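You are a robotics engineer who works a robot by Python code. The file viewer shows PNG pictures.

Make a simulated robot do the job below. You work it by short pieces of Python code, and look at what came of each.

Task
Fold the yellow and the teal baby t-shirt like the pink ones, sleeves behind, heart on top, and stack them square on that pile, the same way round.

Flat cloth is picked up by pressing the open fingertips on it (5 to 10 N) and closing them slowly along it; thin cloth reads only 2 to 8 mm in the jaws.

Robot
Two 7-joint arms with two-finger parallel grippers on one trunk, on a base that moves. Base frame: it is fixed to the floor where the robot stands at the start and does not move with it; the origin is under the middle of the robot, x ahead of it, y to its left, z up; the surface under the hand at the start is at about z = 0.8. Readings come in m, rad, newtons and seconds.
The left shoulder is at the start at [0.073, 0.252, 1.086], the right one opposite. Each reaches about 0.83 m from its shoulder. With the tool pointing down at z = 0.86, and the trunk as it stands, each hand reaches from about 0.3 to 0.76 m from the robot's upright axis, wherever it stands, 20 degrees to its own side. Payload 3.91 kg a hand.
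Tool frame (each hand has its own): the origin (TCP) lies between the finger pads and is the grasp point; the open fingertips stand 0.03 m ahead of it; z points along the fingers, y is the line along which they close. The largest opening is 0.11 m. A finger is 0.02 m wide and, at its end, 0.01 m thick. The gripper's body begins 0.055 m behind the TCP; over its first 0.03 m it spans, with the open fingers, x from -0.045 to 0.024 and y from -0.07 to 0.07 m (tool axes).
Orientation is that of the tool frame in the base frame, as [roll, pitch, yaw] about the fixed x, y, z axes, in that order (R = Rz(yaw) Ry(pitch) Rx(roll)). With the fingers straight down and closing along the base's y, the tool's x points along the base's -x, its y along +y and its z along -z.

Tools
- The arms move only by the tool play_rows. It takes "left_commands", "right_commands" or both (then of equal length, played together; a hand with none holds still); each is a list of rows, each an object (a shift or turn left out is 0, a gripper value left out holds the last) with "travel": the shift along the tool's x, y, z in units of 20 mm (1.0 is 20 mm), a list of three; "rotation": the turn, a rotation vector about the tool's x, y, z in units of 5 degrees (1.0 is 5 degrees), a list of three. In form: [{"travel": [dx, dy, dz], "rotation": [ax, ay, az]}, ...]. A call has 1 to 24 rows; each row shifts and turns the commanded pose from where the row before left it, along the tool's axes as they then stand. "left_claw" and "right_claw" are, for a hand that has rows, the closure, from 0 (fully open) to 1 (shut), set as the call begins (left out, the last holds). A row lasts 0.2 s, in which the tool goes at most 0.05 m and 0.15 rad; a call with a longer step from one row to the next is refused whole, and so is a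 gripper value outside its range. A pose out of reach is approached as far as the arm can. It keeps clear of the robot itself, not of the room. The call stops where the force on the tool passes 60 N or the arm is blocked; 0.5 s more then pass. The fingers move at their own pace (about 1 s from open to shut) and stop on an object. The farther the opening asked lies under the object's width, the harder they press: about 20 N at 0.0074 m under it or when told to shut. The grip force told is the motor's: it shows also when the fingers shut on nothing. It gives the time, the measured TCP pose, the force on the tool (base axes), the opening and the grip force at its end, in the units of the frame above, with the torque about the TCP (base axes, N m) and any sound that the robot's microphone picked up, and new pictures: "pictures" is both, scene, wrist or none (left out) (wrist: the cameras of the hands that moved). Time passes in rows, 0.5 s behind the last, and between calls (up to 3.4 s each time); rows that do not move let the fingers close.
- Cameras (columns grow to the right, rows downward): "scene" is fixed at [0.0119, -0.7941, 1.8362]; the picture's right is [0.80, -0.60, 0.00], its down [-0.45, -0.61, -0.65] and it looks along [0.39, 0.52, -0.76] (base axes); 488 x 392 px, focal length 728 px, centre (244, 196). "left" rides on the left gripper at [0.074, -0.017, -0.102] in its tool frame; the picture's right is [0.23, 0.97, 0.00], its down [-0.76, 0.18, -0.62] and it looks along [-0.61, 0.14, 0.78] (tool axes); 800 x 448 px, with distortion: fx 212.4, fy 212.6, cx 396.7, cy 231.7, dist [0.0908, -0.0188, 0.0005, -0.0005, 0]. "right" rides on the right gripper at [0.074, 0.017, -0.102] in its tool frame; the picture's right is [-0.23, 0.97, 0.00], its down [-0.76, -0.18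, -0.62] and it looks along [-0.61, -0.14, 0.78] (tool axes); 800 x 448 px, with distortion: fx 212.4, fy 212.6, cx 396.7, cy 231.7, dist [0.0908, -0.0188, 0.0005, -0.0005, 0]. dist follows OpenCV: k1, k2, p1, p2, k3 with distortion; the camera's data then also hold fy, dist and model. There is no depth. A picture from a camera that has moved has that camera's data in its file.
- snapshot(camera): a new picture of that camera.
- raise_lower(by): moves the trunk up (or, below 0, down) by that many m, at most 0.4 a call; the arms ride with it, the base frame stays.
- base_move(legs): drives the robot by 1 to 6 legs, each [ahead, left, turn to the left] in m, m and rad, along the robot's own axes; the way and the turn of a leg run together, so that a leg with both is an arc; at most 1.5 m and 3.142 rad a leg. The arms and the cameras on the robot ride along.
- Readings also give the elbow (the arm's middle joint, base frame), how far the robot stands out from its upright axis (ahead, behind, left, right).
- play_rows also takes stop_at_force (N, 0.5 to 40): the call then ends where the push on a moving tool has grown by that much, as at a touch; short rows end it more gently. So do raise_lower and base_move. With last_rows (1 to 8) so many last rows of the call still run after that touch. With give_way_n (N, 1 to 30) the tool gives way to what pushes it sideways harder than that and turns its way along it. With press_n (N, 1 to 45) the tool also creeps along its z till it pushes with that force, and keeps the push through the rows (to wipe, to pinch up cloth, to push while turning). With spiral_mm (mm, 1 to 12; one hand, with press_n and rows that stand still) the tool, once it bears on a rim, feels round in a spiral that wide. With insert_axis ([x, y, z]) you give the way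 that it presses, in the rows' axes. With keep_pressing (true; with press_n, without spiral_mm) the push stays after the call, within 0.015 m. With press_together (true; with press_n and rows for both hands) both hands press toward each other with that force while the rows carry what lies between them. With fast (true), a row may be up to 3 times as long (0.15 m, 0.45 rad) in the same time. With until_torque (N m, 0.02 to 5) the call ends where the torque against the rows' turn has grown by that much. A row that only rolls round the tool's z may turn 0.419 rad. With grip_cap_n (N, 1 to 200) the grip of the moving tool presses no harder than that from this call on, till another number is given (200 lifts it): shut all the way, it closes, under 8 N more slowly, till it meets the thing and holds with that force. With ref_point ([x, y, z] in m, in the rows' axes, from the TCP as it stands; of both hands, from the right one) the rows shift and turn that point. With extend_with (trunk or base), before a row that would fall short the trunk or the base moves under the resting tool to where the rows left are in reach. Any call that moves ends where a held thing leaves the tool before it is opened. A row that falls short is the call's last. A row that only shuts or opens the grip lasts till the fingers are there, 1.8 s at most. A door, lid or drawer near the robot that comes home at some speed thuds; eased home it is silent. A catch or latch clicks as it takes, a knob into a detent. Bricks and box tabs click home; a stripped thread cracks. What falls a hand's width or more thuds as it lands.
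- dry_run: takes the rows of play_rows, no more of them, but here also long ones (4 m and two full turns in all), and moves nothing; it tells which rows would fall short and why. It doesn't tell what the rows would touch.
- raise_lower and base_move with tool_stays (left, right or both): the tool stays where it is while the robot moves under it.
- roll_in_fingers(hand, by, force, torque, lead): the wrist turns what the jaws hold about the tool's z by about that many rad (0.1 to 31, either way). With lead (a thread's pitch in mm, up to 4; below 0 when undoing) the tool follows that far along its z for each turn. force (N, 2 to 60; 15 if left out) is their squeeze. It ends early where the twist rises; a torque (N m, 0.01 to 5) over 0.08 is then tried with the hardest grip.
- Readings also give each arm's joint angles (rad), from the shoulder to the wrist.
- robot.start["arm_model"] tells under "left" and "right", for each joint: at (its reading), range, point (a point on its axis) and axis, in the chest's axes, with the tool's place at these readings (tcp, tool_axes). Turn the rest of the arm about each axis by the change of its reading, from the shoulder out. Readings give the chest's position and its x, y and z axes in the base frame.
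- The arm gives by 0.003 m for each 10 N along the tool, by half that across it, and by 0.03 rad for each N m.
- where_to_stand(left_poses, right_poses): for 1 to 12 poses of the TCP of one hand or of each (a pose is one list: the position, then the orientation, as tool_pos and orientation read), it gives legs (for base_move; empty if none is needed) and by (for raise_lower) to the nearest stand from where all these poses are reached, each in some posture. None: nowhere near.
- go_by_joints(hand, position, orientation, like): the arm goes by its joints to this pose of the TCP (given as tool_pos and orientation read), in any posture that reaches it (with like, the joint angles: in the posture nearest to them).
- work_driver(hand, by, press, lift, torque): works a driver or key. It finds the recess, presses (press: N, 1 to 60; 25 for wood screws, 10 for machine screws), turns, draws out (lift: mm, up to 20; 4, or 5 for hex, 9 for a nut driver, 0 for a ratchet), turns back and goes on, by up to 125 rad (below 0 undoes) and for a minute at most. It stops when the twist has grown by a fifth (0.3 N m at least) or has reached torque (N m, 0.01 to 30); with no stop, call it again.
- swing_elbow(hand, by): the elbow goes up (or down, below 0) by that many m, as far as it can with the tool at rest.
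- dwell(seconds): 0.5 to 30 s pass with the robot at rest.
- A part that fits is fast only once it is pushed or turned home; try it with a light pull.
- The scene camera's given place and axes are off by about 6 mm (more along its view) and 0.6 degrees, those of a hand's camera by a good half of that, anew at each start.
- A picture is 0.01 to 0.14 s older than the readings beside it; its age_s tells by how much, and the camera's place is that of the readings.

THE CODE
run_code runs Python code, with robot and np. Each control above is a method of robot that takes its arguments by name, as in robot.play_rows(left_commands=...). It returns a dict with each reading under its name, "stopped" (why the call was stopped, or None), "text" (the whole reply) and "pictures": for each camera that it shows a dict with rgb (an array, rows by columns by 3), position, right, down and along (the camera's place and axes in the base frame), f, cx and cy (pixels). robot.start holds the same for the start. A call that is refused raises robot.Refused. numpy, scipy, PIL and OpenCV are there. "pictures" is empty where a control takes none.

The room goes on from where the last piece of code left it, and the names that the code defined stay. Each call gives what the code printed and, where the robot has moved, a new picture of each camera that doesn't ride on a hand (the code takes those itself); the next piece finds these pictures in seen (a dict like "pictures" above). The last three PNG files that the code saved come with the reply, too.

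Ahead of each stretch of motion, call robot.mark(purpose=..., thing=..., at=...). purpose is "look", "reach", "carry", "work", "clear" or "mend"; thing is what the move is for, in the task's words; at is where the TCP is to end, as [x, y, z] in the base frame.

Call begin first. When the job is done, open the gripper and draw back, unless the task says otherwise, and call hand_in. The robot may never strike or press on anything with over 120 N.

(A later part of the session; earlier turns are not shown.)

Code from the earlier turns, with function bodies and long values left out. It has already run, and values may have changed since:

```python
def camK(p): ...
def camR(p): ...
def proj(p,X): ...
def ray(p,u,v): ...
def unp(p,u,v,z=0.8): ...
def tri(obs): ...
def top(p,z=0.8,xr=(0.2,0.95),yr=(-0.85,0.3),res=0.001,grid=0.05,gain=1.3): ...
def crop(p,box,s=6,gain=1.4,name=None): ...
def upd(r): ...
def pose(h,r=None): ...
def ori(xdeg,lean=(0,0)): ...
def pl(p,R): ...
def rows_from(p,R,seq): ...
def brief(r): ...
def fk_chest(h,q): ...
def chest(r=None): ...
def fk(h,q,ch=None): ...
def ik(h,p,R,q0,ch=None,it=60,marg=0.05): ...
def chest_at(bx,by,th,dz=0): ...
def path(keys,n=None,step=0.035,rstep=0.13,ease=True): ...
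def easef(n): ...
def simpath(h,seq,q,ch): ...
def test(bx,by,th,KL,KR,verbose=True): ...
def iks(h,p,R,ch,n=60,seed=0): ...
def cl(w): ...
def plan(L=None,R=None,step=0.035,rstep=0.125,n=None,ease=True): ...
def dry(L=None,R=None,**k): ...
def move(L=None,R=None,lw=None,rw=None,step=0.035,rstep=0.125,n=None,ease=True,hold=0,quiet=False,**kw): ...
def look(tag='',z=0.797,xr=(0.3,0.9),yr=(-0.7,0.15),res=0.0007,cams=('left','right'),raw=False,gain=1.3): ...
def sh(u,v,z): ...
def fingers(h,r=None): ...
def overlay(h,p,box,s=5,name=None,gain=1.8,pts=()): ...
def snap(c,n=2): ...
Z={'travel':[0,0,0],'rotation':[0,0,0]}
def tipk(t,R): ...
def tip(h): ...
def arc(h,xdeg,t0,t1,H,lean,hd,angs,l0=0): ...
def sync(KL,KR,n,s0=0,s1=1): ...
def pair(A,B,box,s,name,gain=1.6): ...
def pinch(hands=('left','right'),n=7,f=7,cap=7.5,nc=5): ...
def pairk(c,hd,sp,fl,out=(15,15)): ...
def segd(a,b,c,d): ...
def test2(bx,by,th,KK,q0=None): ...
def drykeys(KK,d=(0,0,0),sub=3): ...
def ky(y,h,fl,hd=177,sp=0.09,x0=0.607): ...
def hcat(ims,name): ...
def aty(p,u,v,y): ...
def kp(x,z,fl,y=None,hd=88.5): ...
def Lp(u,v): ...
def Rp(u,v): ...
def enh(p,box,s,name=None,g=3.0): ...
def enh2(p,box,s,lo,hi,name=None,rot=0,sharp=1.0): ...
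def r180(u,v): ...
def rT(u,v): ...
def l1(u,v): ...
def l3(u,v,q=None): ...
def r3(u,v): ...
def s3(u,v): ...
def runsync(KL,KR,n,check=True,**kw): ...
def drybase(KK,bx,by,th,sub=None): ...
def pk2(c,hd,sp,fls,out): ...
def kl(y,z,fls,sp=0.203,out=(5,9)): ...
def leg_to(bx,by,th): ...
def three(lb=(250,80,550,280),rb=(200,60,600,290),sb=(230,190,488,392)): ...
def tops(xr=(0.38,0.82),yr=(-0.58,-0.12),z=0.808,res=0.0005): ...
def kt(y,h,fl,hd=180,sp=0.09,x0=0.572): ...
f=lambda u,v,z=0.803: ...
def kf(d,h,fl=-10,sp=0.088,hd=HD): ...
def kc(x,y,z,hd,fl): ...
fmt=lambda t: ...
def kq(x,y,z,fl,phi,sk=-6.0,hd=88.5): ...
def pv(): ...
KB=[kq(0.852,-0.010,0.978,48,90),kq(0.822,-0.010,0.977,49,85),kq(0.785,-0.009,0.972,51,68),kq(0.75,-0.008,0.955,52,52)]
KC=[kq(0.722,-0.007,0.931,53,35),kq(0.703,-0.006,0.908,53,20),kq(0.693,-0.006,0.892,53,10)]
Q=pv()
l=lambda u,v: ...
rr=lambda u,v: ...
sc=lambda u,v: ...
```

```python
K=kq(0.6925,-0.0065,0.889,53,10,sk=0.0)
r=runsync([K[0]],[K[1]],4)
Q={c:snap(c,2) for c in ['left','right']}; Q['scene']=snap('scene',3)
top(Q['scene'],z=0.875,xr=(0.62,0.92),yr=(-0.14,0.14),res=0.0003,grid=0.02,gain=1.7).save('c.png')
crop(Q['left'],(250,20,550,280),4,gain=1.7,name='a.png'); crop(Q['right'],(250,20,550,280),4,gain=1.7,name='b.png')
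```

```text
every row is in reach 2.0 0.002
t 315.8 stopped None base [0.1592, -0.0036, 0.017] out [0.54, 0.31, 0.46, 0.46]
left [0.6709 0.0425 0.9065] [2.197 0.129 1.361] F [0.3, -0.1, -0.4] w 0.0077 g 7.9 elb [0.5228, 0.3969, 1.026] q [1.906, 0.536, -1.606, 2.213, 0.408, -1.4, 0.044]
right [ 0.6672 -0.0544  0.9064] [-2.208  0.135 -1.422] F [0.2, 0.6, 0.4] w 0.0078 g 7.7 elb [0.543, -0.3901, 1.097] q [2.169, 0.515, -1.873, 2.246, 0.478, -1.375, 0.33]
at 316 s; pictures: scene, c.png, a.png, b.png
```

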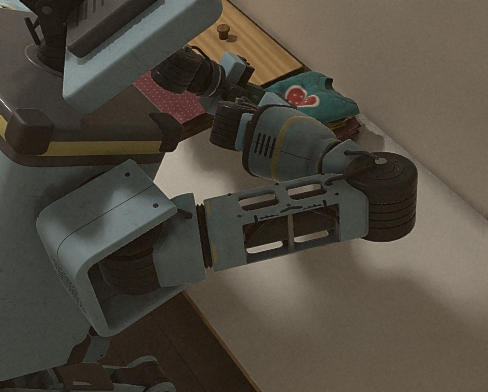

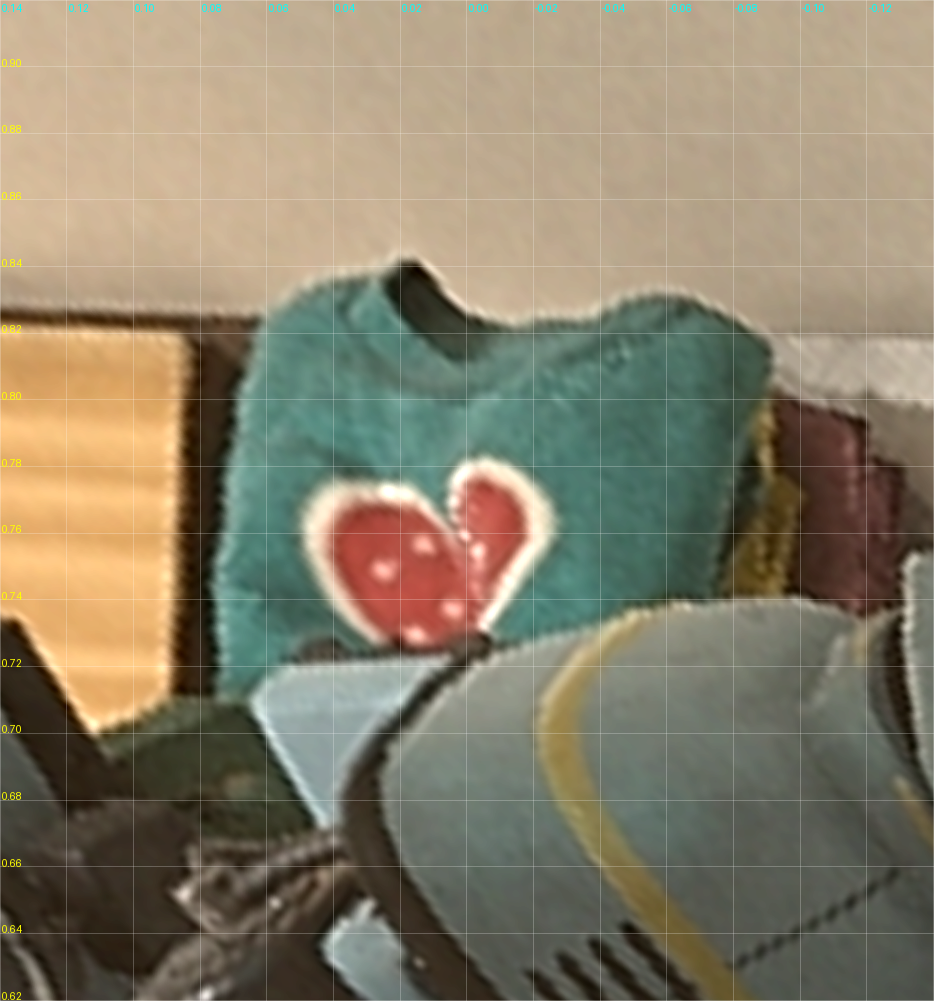

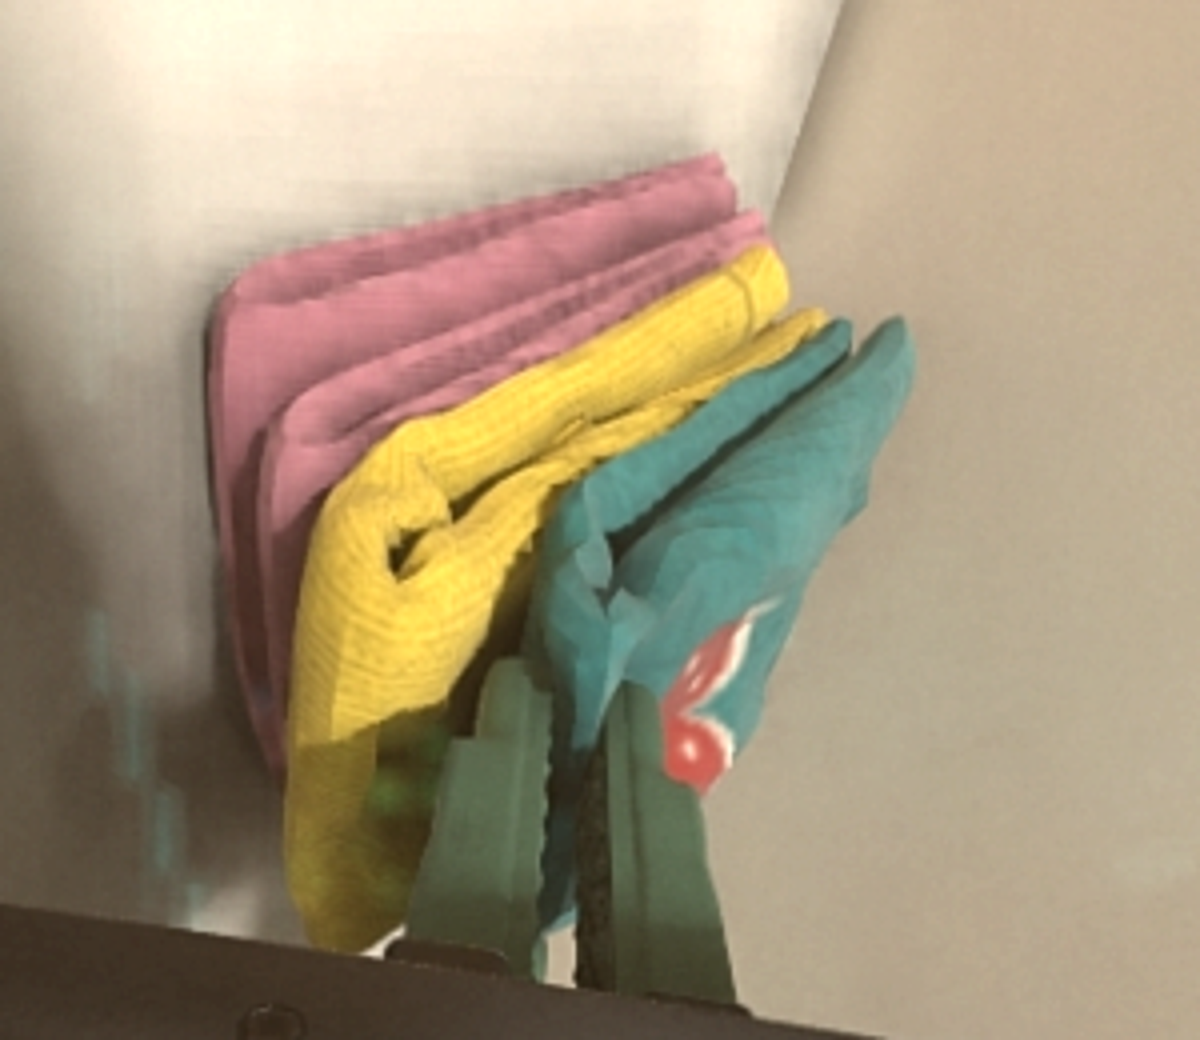

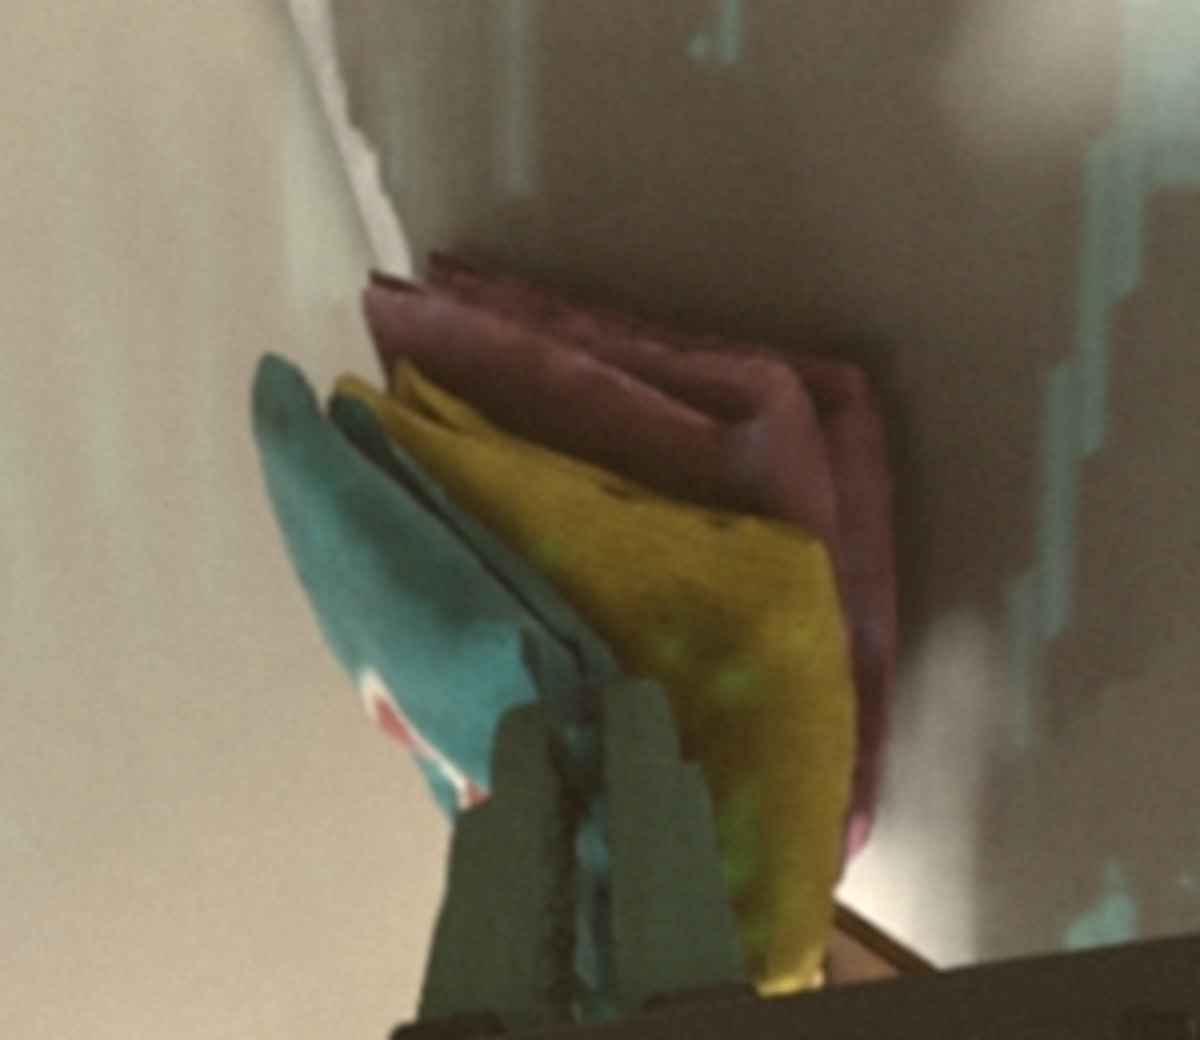

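```python
robot.mark(purpose='clear',thing='teal baby t-shirt',at=[0.62,0.06,0.99])
r=upd(robot.play_rows(left_commands=[Z]*2,right_commands=[Z]*2,left_claw=cl(0.026),right_claw=cl(0.026)))
KD=[kq(0.672,-0.006,0.892,52,0,0),kq(0.648,-0.005,0.902,48,0,0),pairk([0.635,-0.004,0.94],88.5,0.095,35,(11,11)),pairk([0.645,-0.004,0.975],88.5,0.11,22,(8,8))]
r=runsync([k[0] for k in KD],[k[1] for k in KD],12)
Q={c:snap(c,3) for c in ['left','right']}; Q['scene']=snap('scene',4)
crop(Q['left'],(300,0,700,320),4,gain=1.5,name='a.png'); crop(Q['right'],(100,0,500,320),4,gain=1.5,name='b.png'); crop(Q['scene'],(220,40,400,200),6,gain=1.6,name='c.png')
```

```text
every row is in reach 5.1 0.019
t 319.6 stopped None base [0.1592, -0.0036, 0.017] out [0.51, 0.31, 0.45, 0.46]
left [0.6353 0.0558 1.0031] [2.76  0.133 1.492] F [0.1, 0.0, -0.3] w 0.0257 g 0.0 elb [0.5369, 0.382, 1.0979] q [2.117, 0.48, -1.292, 2.046, 1.342, -1.649, -0.113]
right [ 0.6323 -0.0633  1.003 ] [-2.756  0.134 -1.543] F [-0.1, 0.5, 0.3] w 0.0258 g 0.0 elb [0.5291, -0.396, 1.1689] q [2.384, 0.538, -1.578, 2.084, 1.461, -1.433, 0.014]
at 320 s; pictures: scene, a.png, b.png, c.png
```

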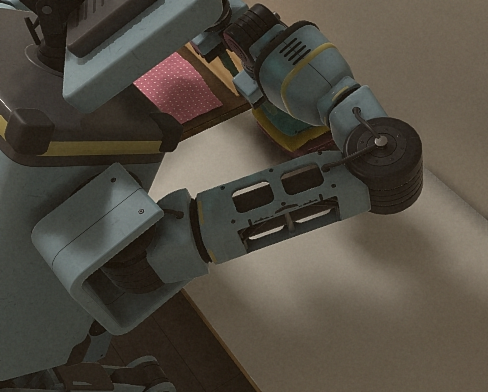

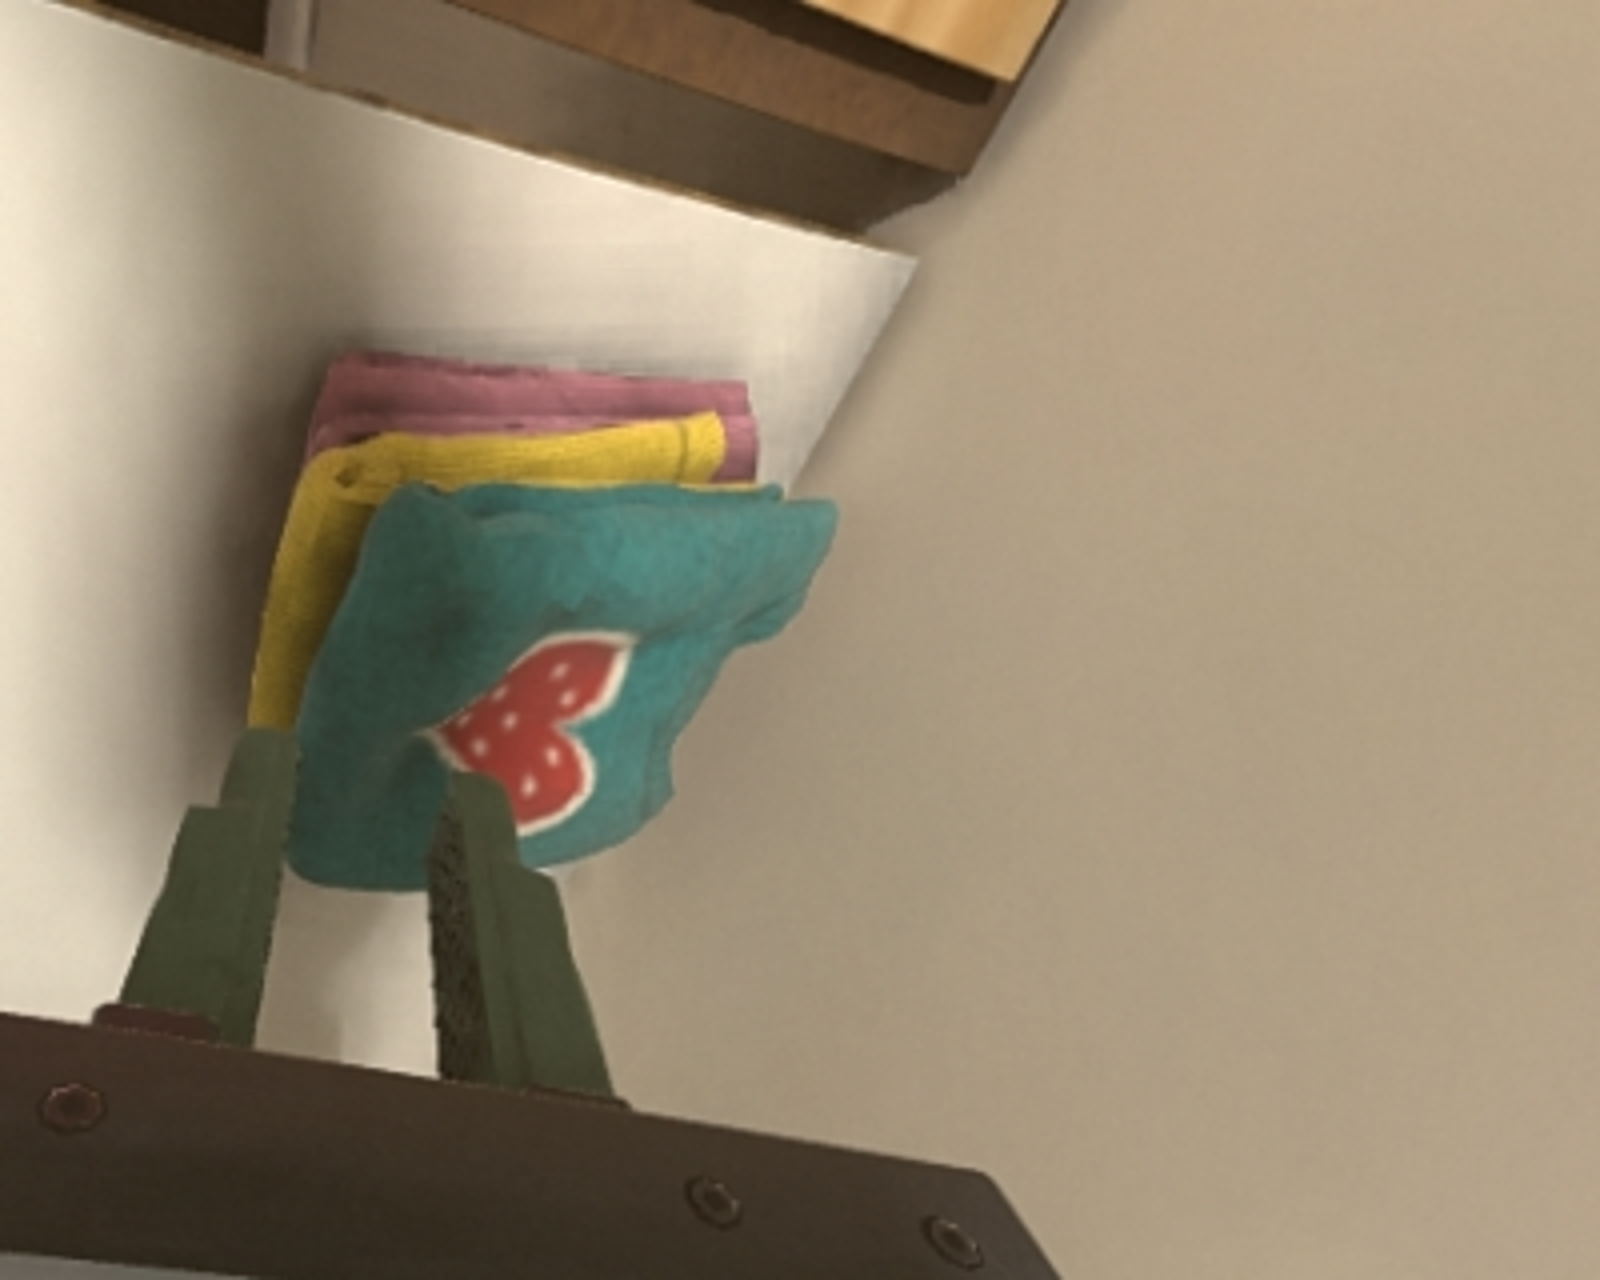

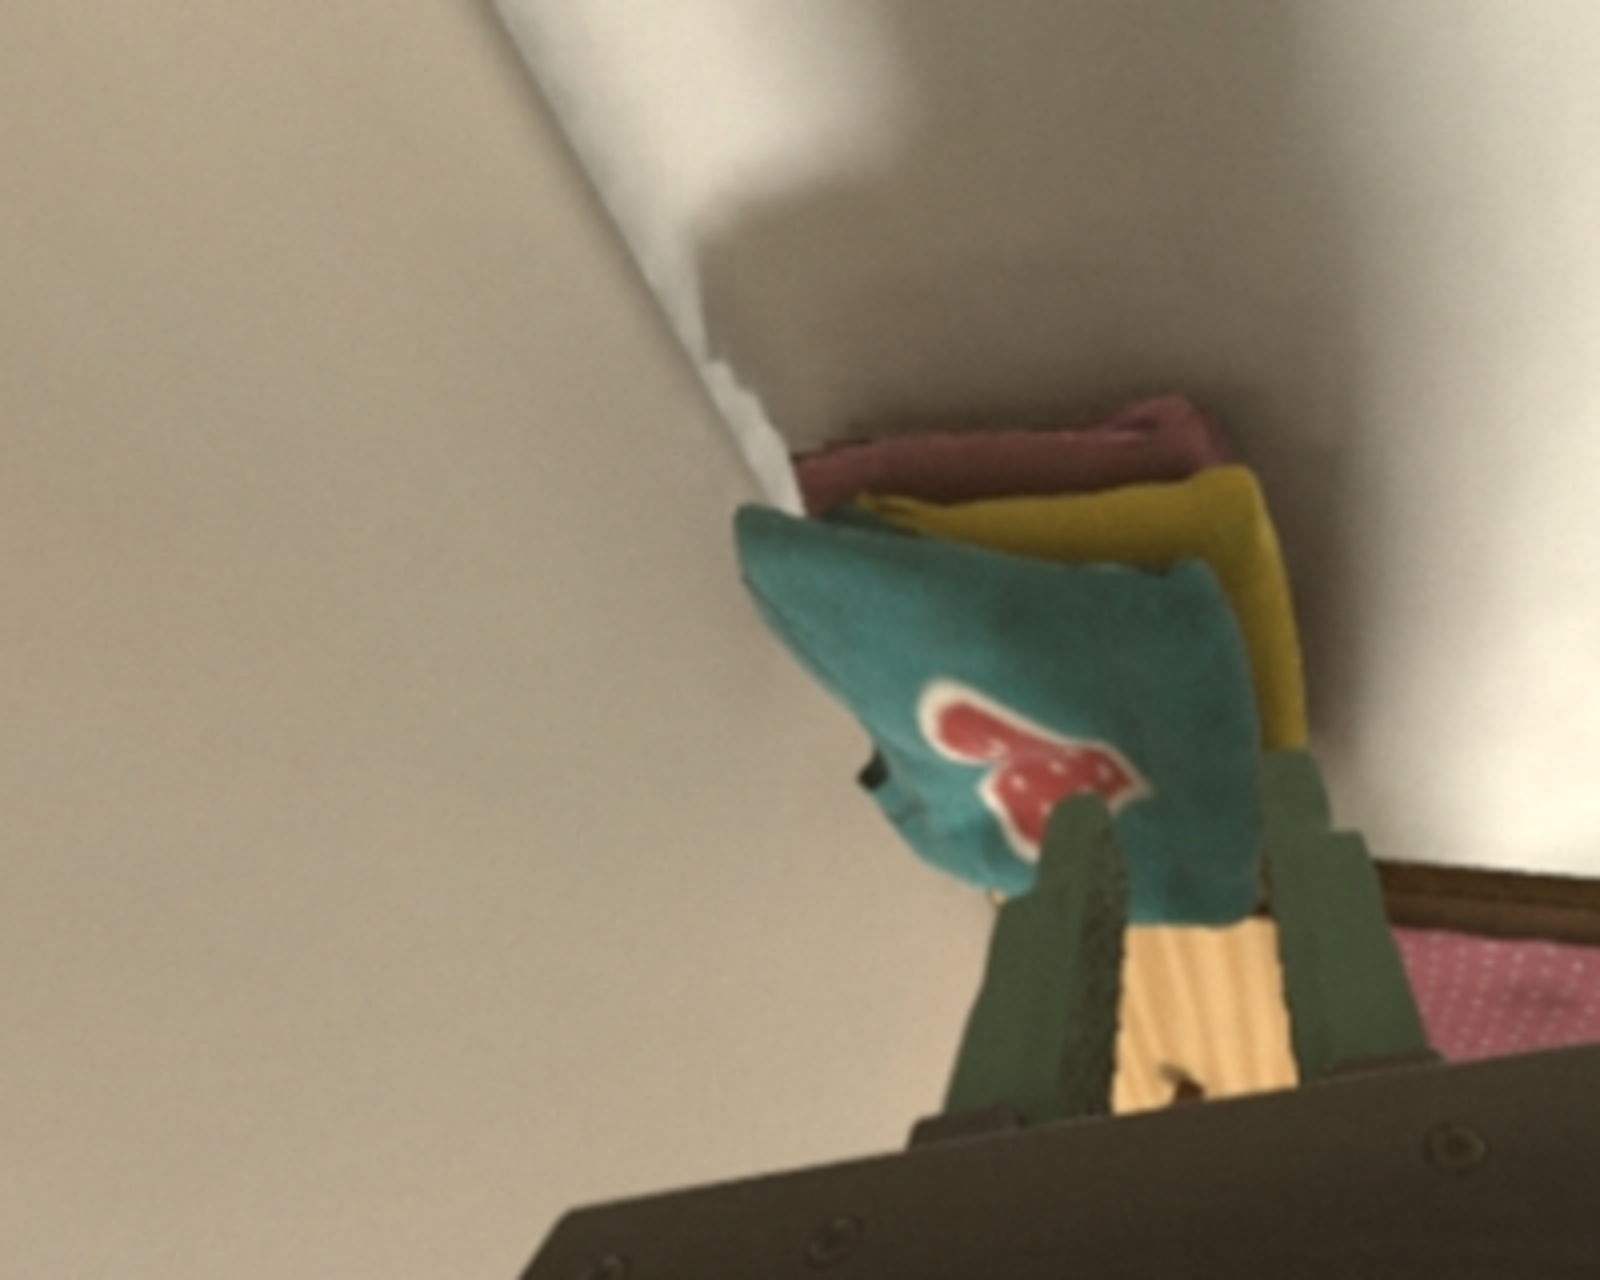

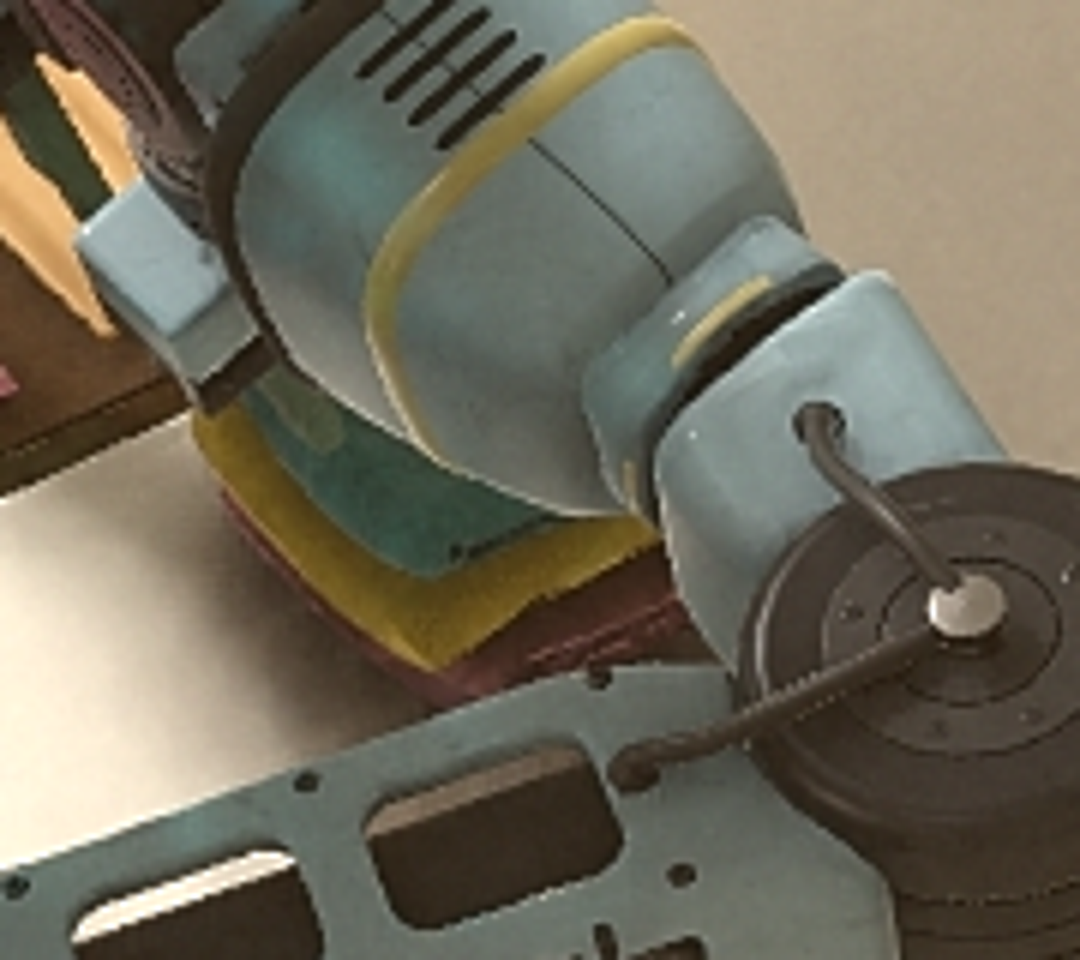

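```python
l=lambda u,v:(Q['left'],300+u/4-.5,v/4-.5); rr=lambda u,v:(Q['right'],100+u/4-.5,v/4-.5); sc=lambda u,v:(Q['scene'],220+u/6-.5,40+v/6-.5)
print('teal near -y',fmt(tri([l(292,868),rr(1203,565),sc(425,575)])))
print('teal near +y',fmt(tri([l(398,492),rr(1250,915)])))
print('heart tip',fmt(tri([l(418,735),rr(1152,790)])))
print('heart notch',fmt(tri([l(560,725),rr(985,768)])))
print('collar +y',fmt(tri([l(790,622),rr(860,780)])))
print('sh +y',fmt(tri([l(835,505),rr(935,868)])))
print('sh -y',fmt(tri([l(640,830),rr(738,512)])))
print('yellow near -y',fmt(tri([rr(1250,470),sc(432,668)])))
print('yellow near +y',fmt(tri([l(315,460),sc(195,425)])))
ims=[top(Q[c],z=0.88,xr=(0.62,0.90),yr=(-0.13,0.13),res=0.0004,grid=0.02,gain=1.5) for c in ['left','right']]
hcat(ims,'a.png')
```

```text
teal near -y (array([ 0.672, -0.061,  0.88 ]), array([0.0017, 0.003 , 0.0043]))
teal near +y (array([0.683, 0.066, 0.888]), array([0.002, 0.002]))
heart tip (array([0.701, 0.003, 0.895]), array([0.0013, 0.0013]))
heart notch (array([ 0.76 , -0.003,  0.89 ]), array([0.0058, 0.0058]))
collar +y (array([0.852, 0.023, 0.869]), array([0.0026, 0.0026]))
sh +y (array([0.833, 0.065, 0.877]), array([0.0027, 0.0027]))
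sh -y (array([ 0.841, -0.078,  0.862]), array([0.0007, 0.0007]))
yellow near -y (array([ 0.676, -0.06 ,  0.83 ]), array([0.0007, 0.0007]))
yellow near +y (array([0.671, 0.059, 0.852]), array([0.0013, 0.0013]))
at 320 s; pictures: a.png
```

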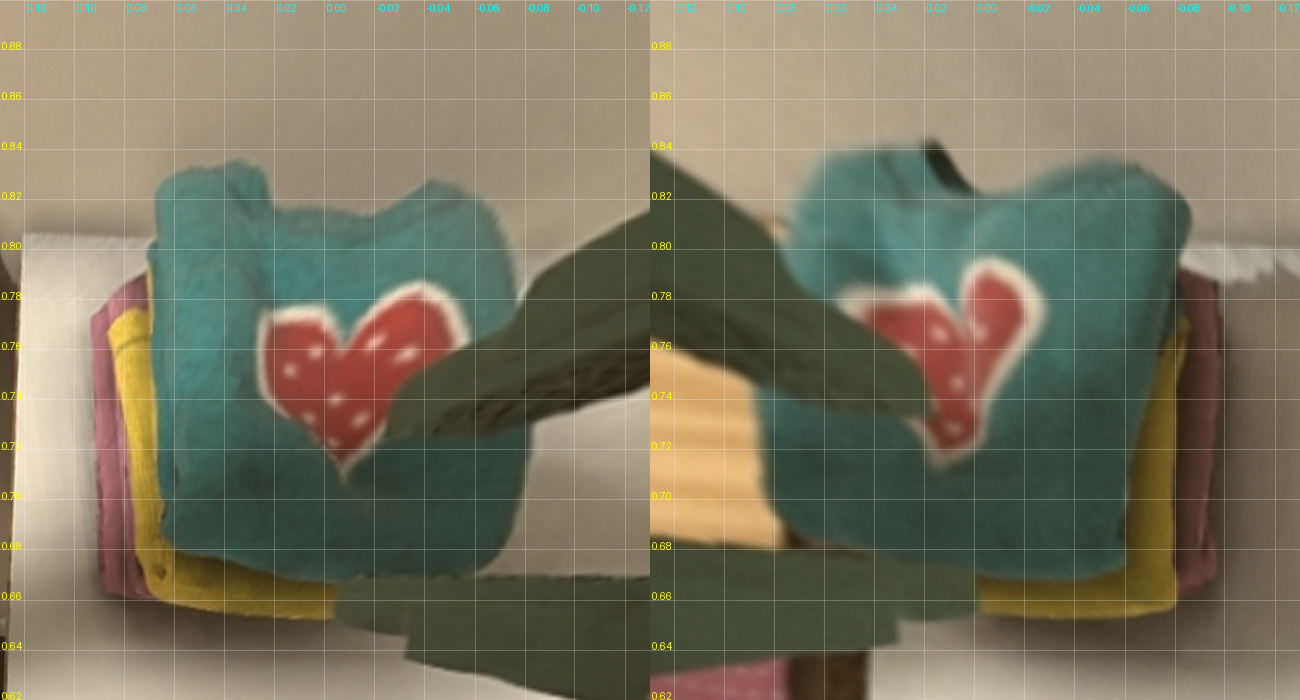

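```python
K=pairk([0.615,-0.004,1.0],88.5,0.14,22,(8,8))
robot.mark(purpose='clear',thing='teal baby t-shirt',at=[0.445,0.07,1.028])
r=move(L=[K[0]],R=[K[1]],lw=0.11,rw=0.11,step=0.015,quiet=True)
r=upd(robot.base_move(legs=[[-0.155,0,0]])); brief(r)
Q={c:snap(c,3) for c in ['left','right']}; Q['scene']=snap('scene',6)
crop(Q['scene'],(220,40,400,200),6,gain=1.5,name='c.png')
ims=[]
for c in ['left','right']:
    u,v=proj(Q[c],np.array([0.76,0,0.85])).astype(int); ims.append(crop(Q[c],(u-80,v-80,u+80,v+80),5,gain=1.4))
hcat(ims,'a.png')
```

```text
t 322.5 stopped None base [0.0046, -0.003, 0.008] out [0.52, 0.31, 0.46, 0.47]
left [0.4527 0.0681 1.0277] [2.753 0.125 1.49 ] F [0.0, -0.2, -0.2] w 0.1095 g 0.0 elb [0.3768, 0.3921, 1.116] q [2.168, 0.522, -1.253, 2.143, 1.421, -1.693, -0.054]
right [ 0.4489 -0.08    1.0277] [-2.752  0.122 -1.541] F [0.1, 0.8, 0.6] w 0.11 g 0.2 elb [0.3649, -0.411, 1.1839] q [2.435, 0.583, -1.529, 2.176, 1.531, -1.489, 0.054]
at 322 s; pictures: scene, c.png, a.png
```

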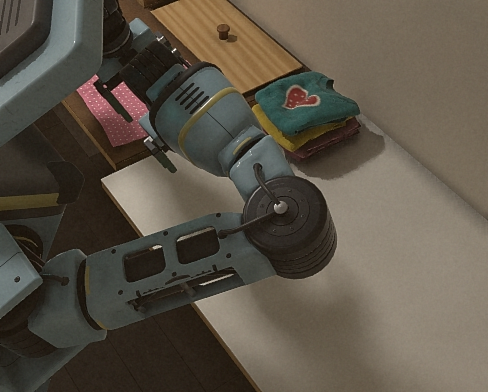

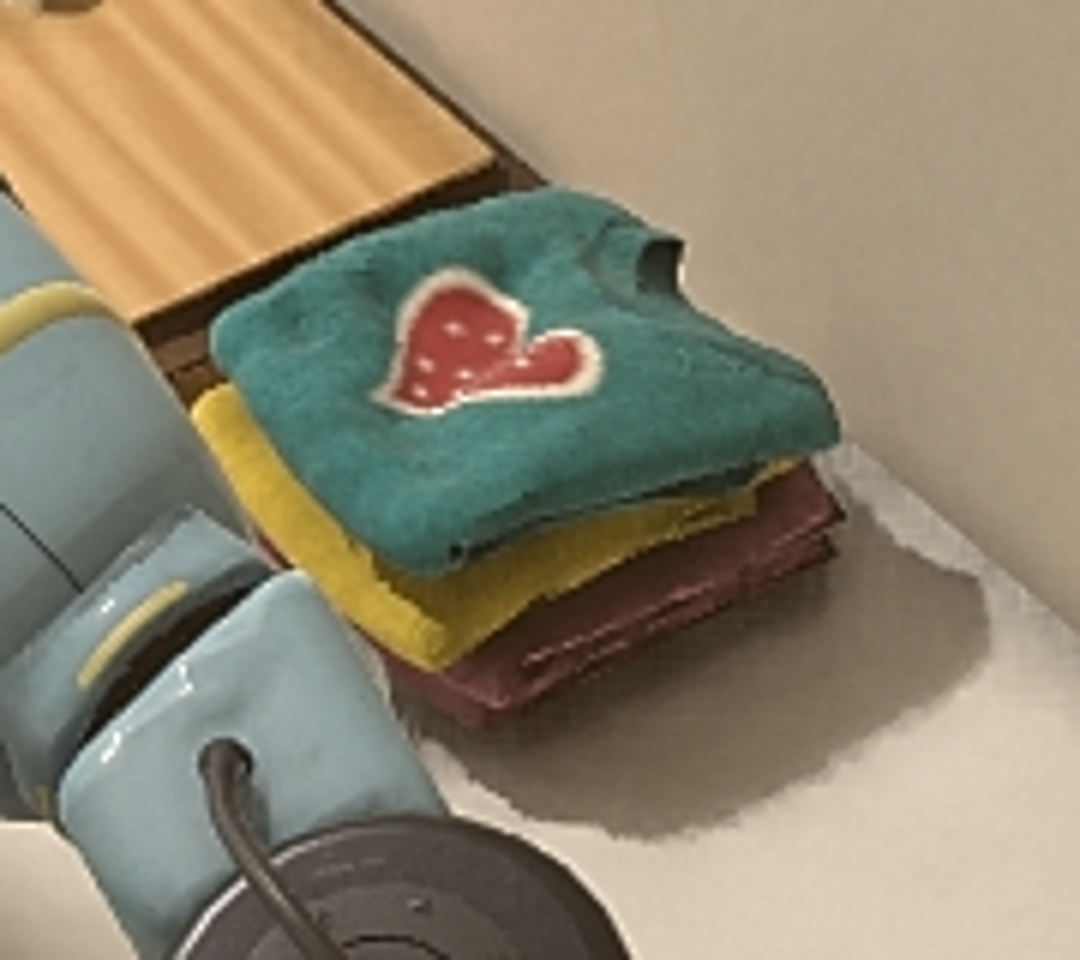

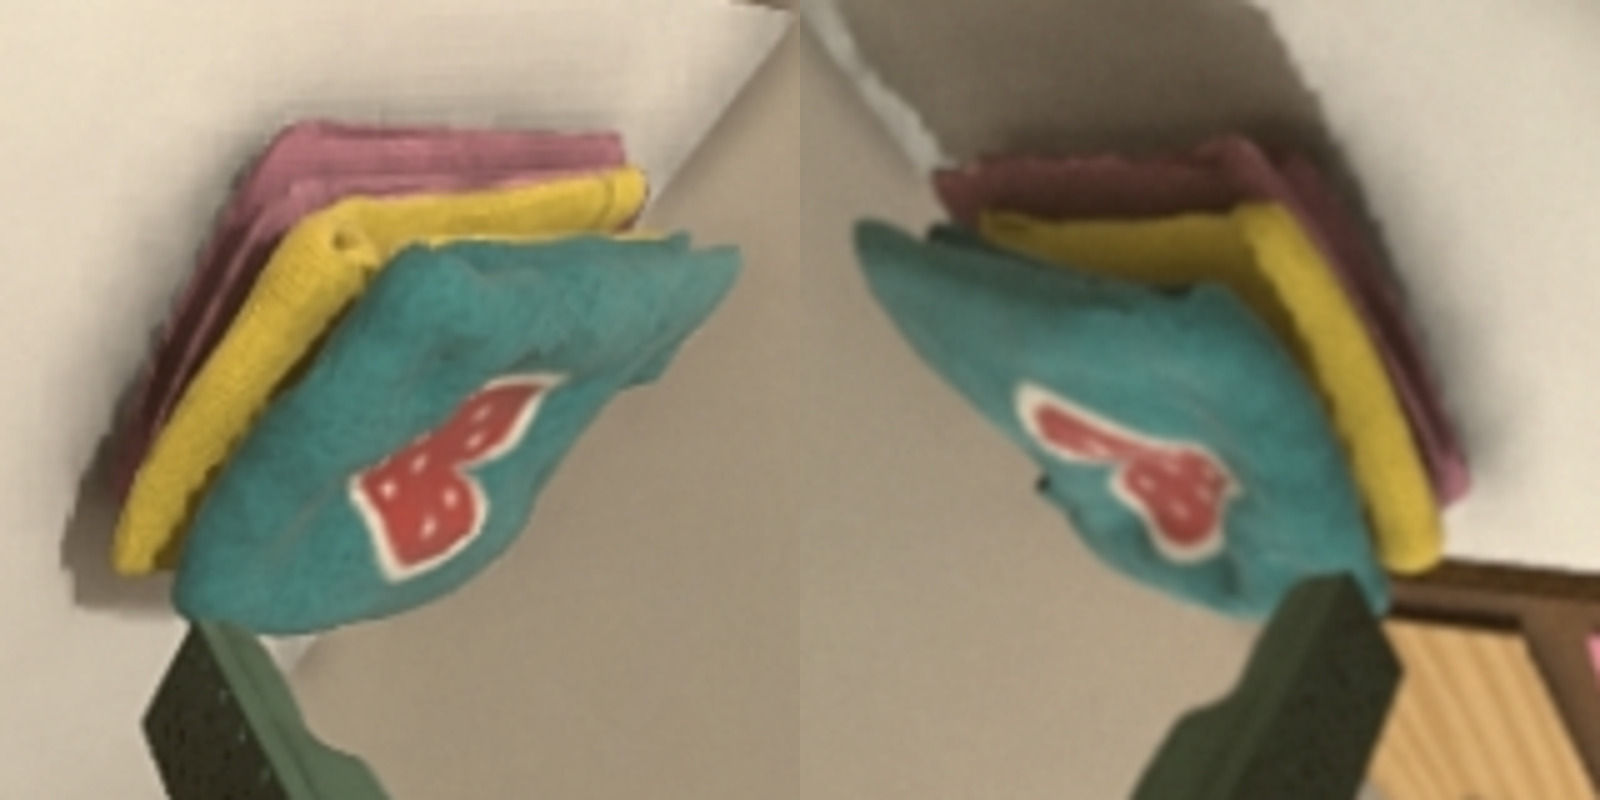

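```python
P0=robot.start['pictures']['scene']; P1=snap('scene',4)
pair(P0,P1,(0,0,400,200),2,'a.png',gain=1.4)
pair(P0,P1,(240,60,380,180),5,'b.png',gain=1.5)
```

```text
at 322 s; pictures: a.png, b.png
```

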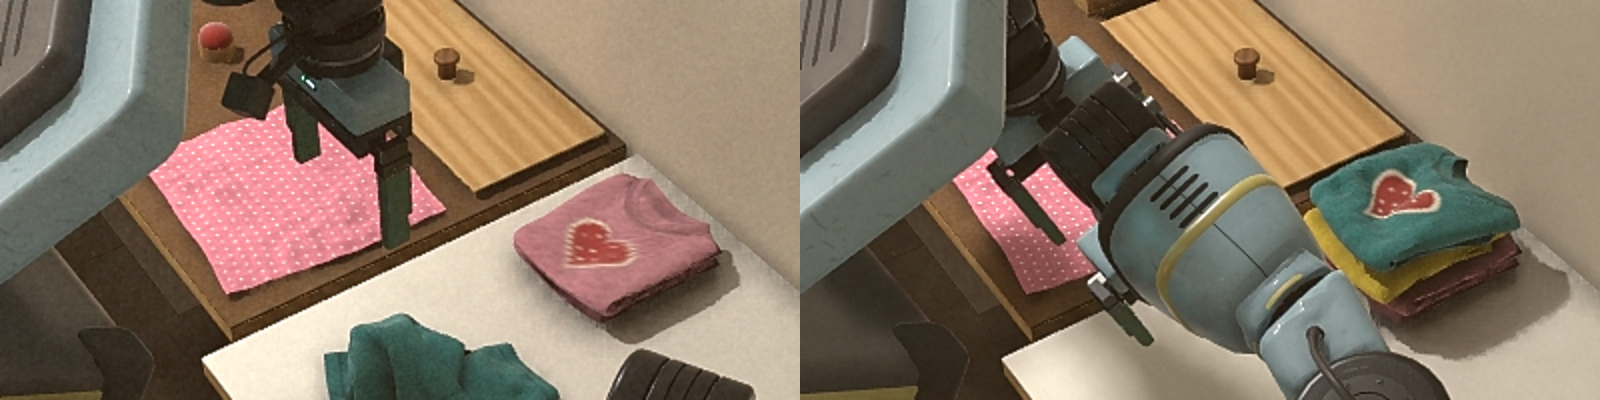

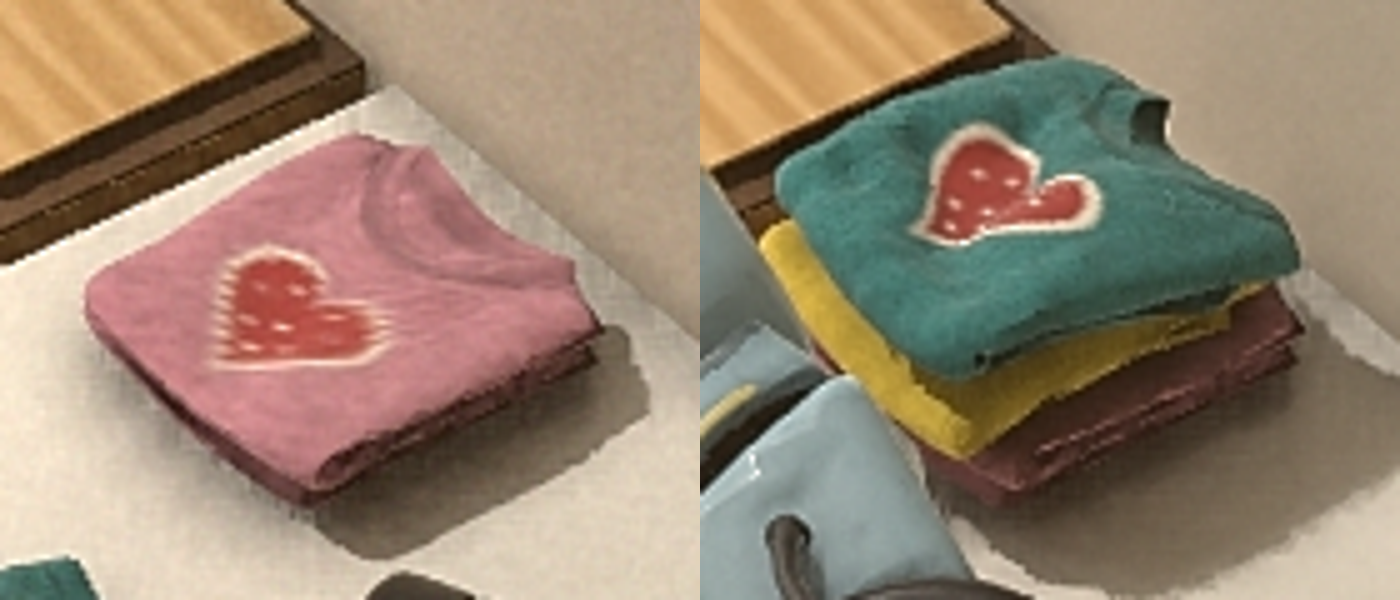

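Request:
hand_in()

```text
Handed in.
```

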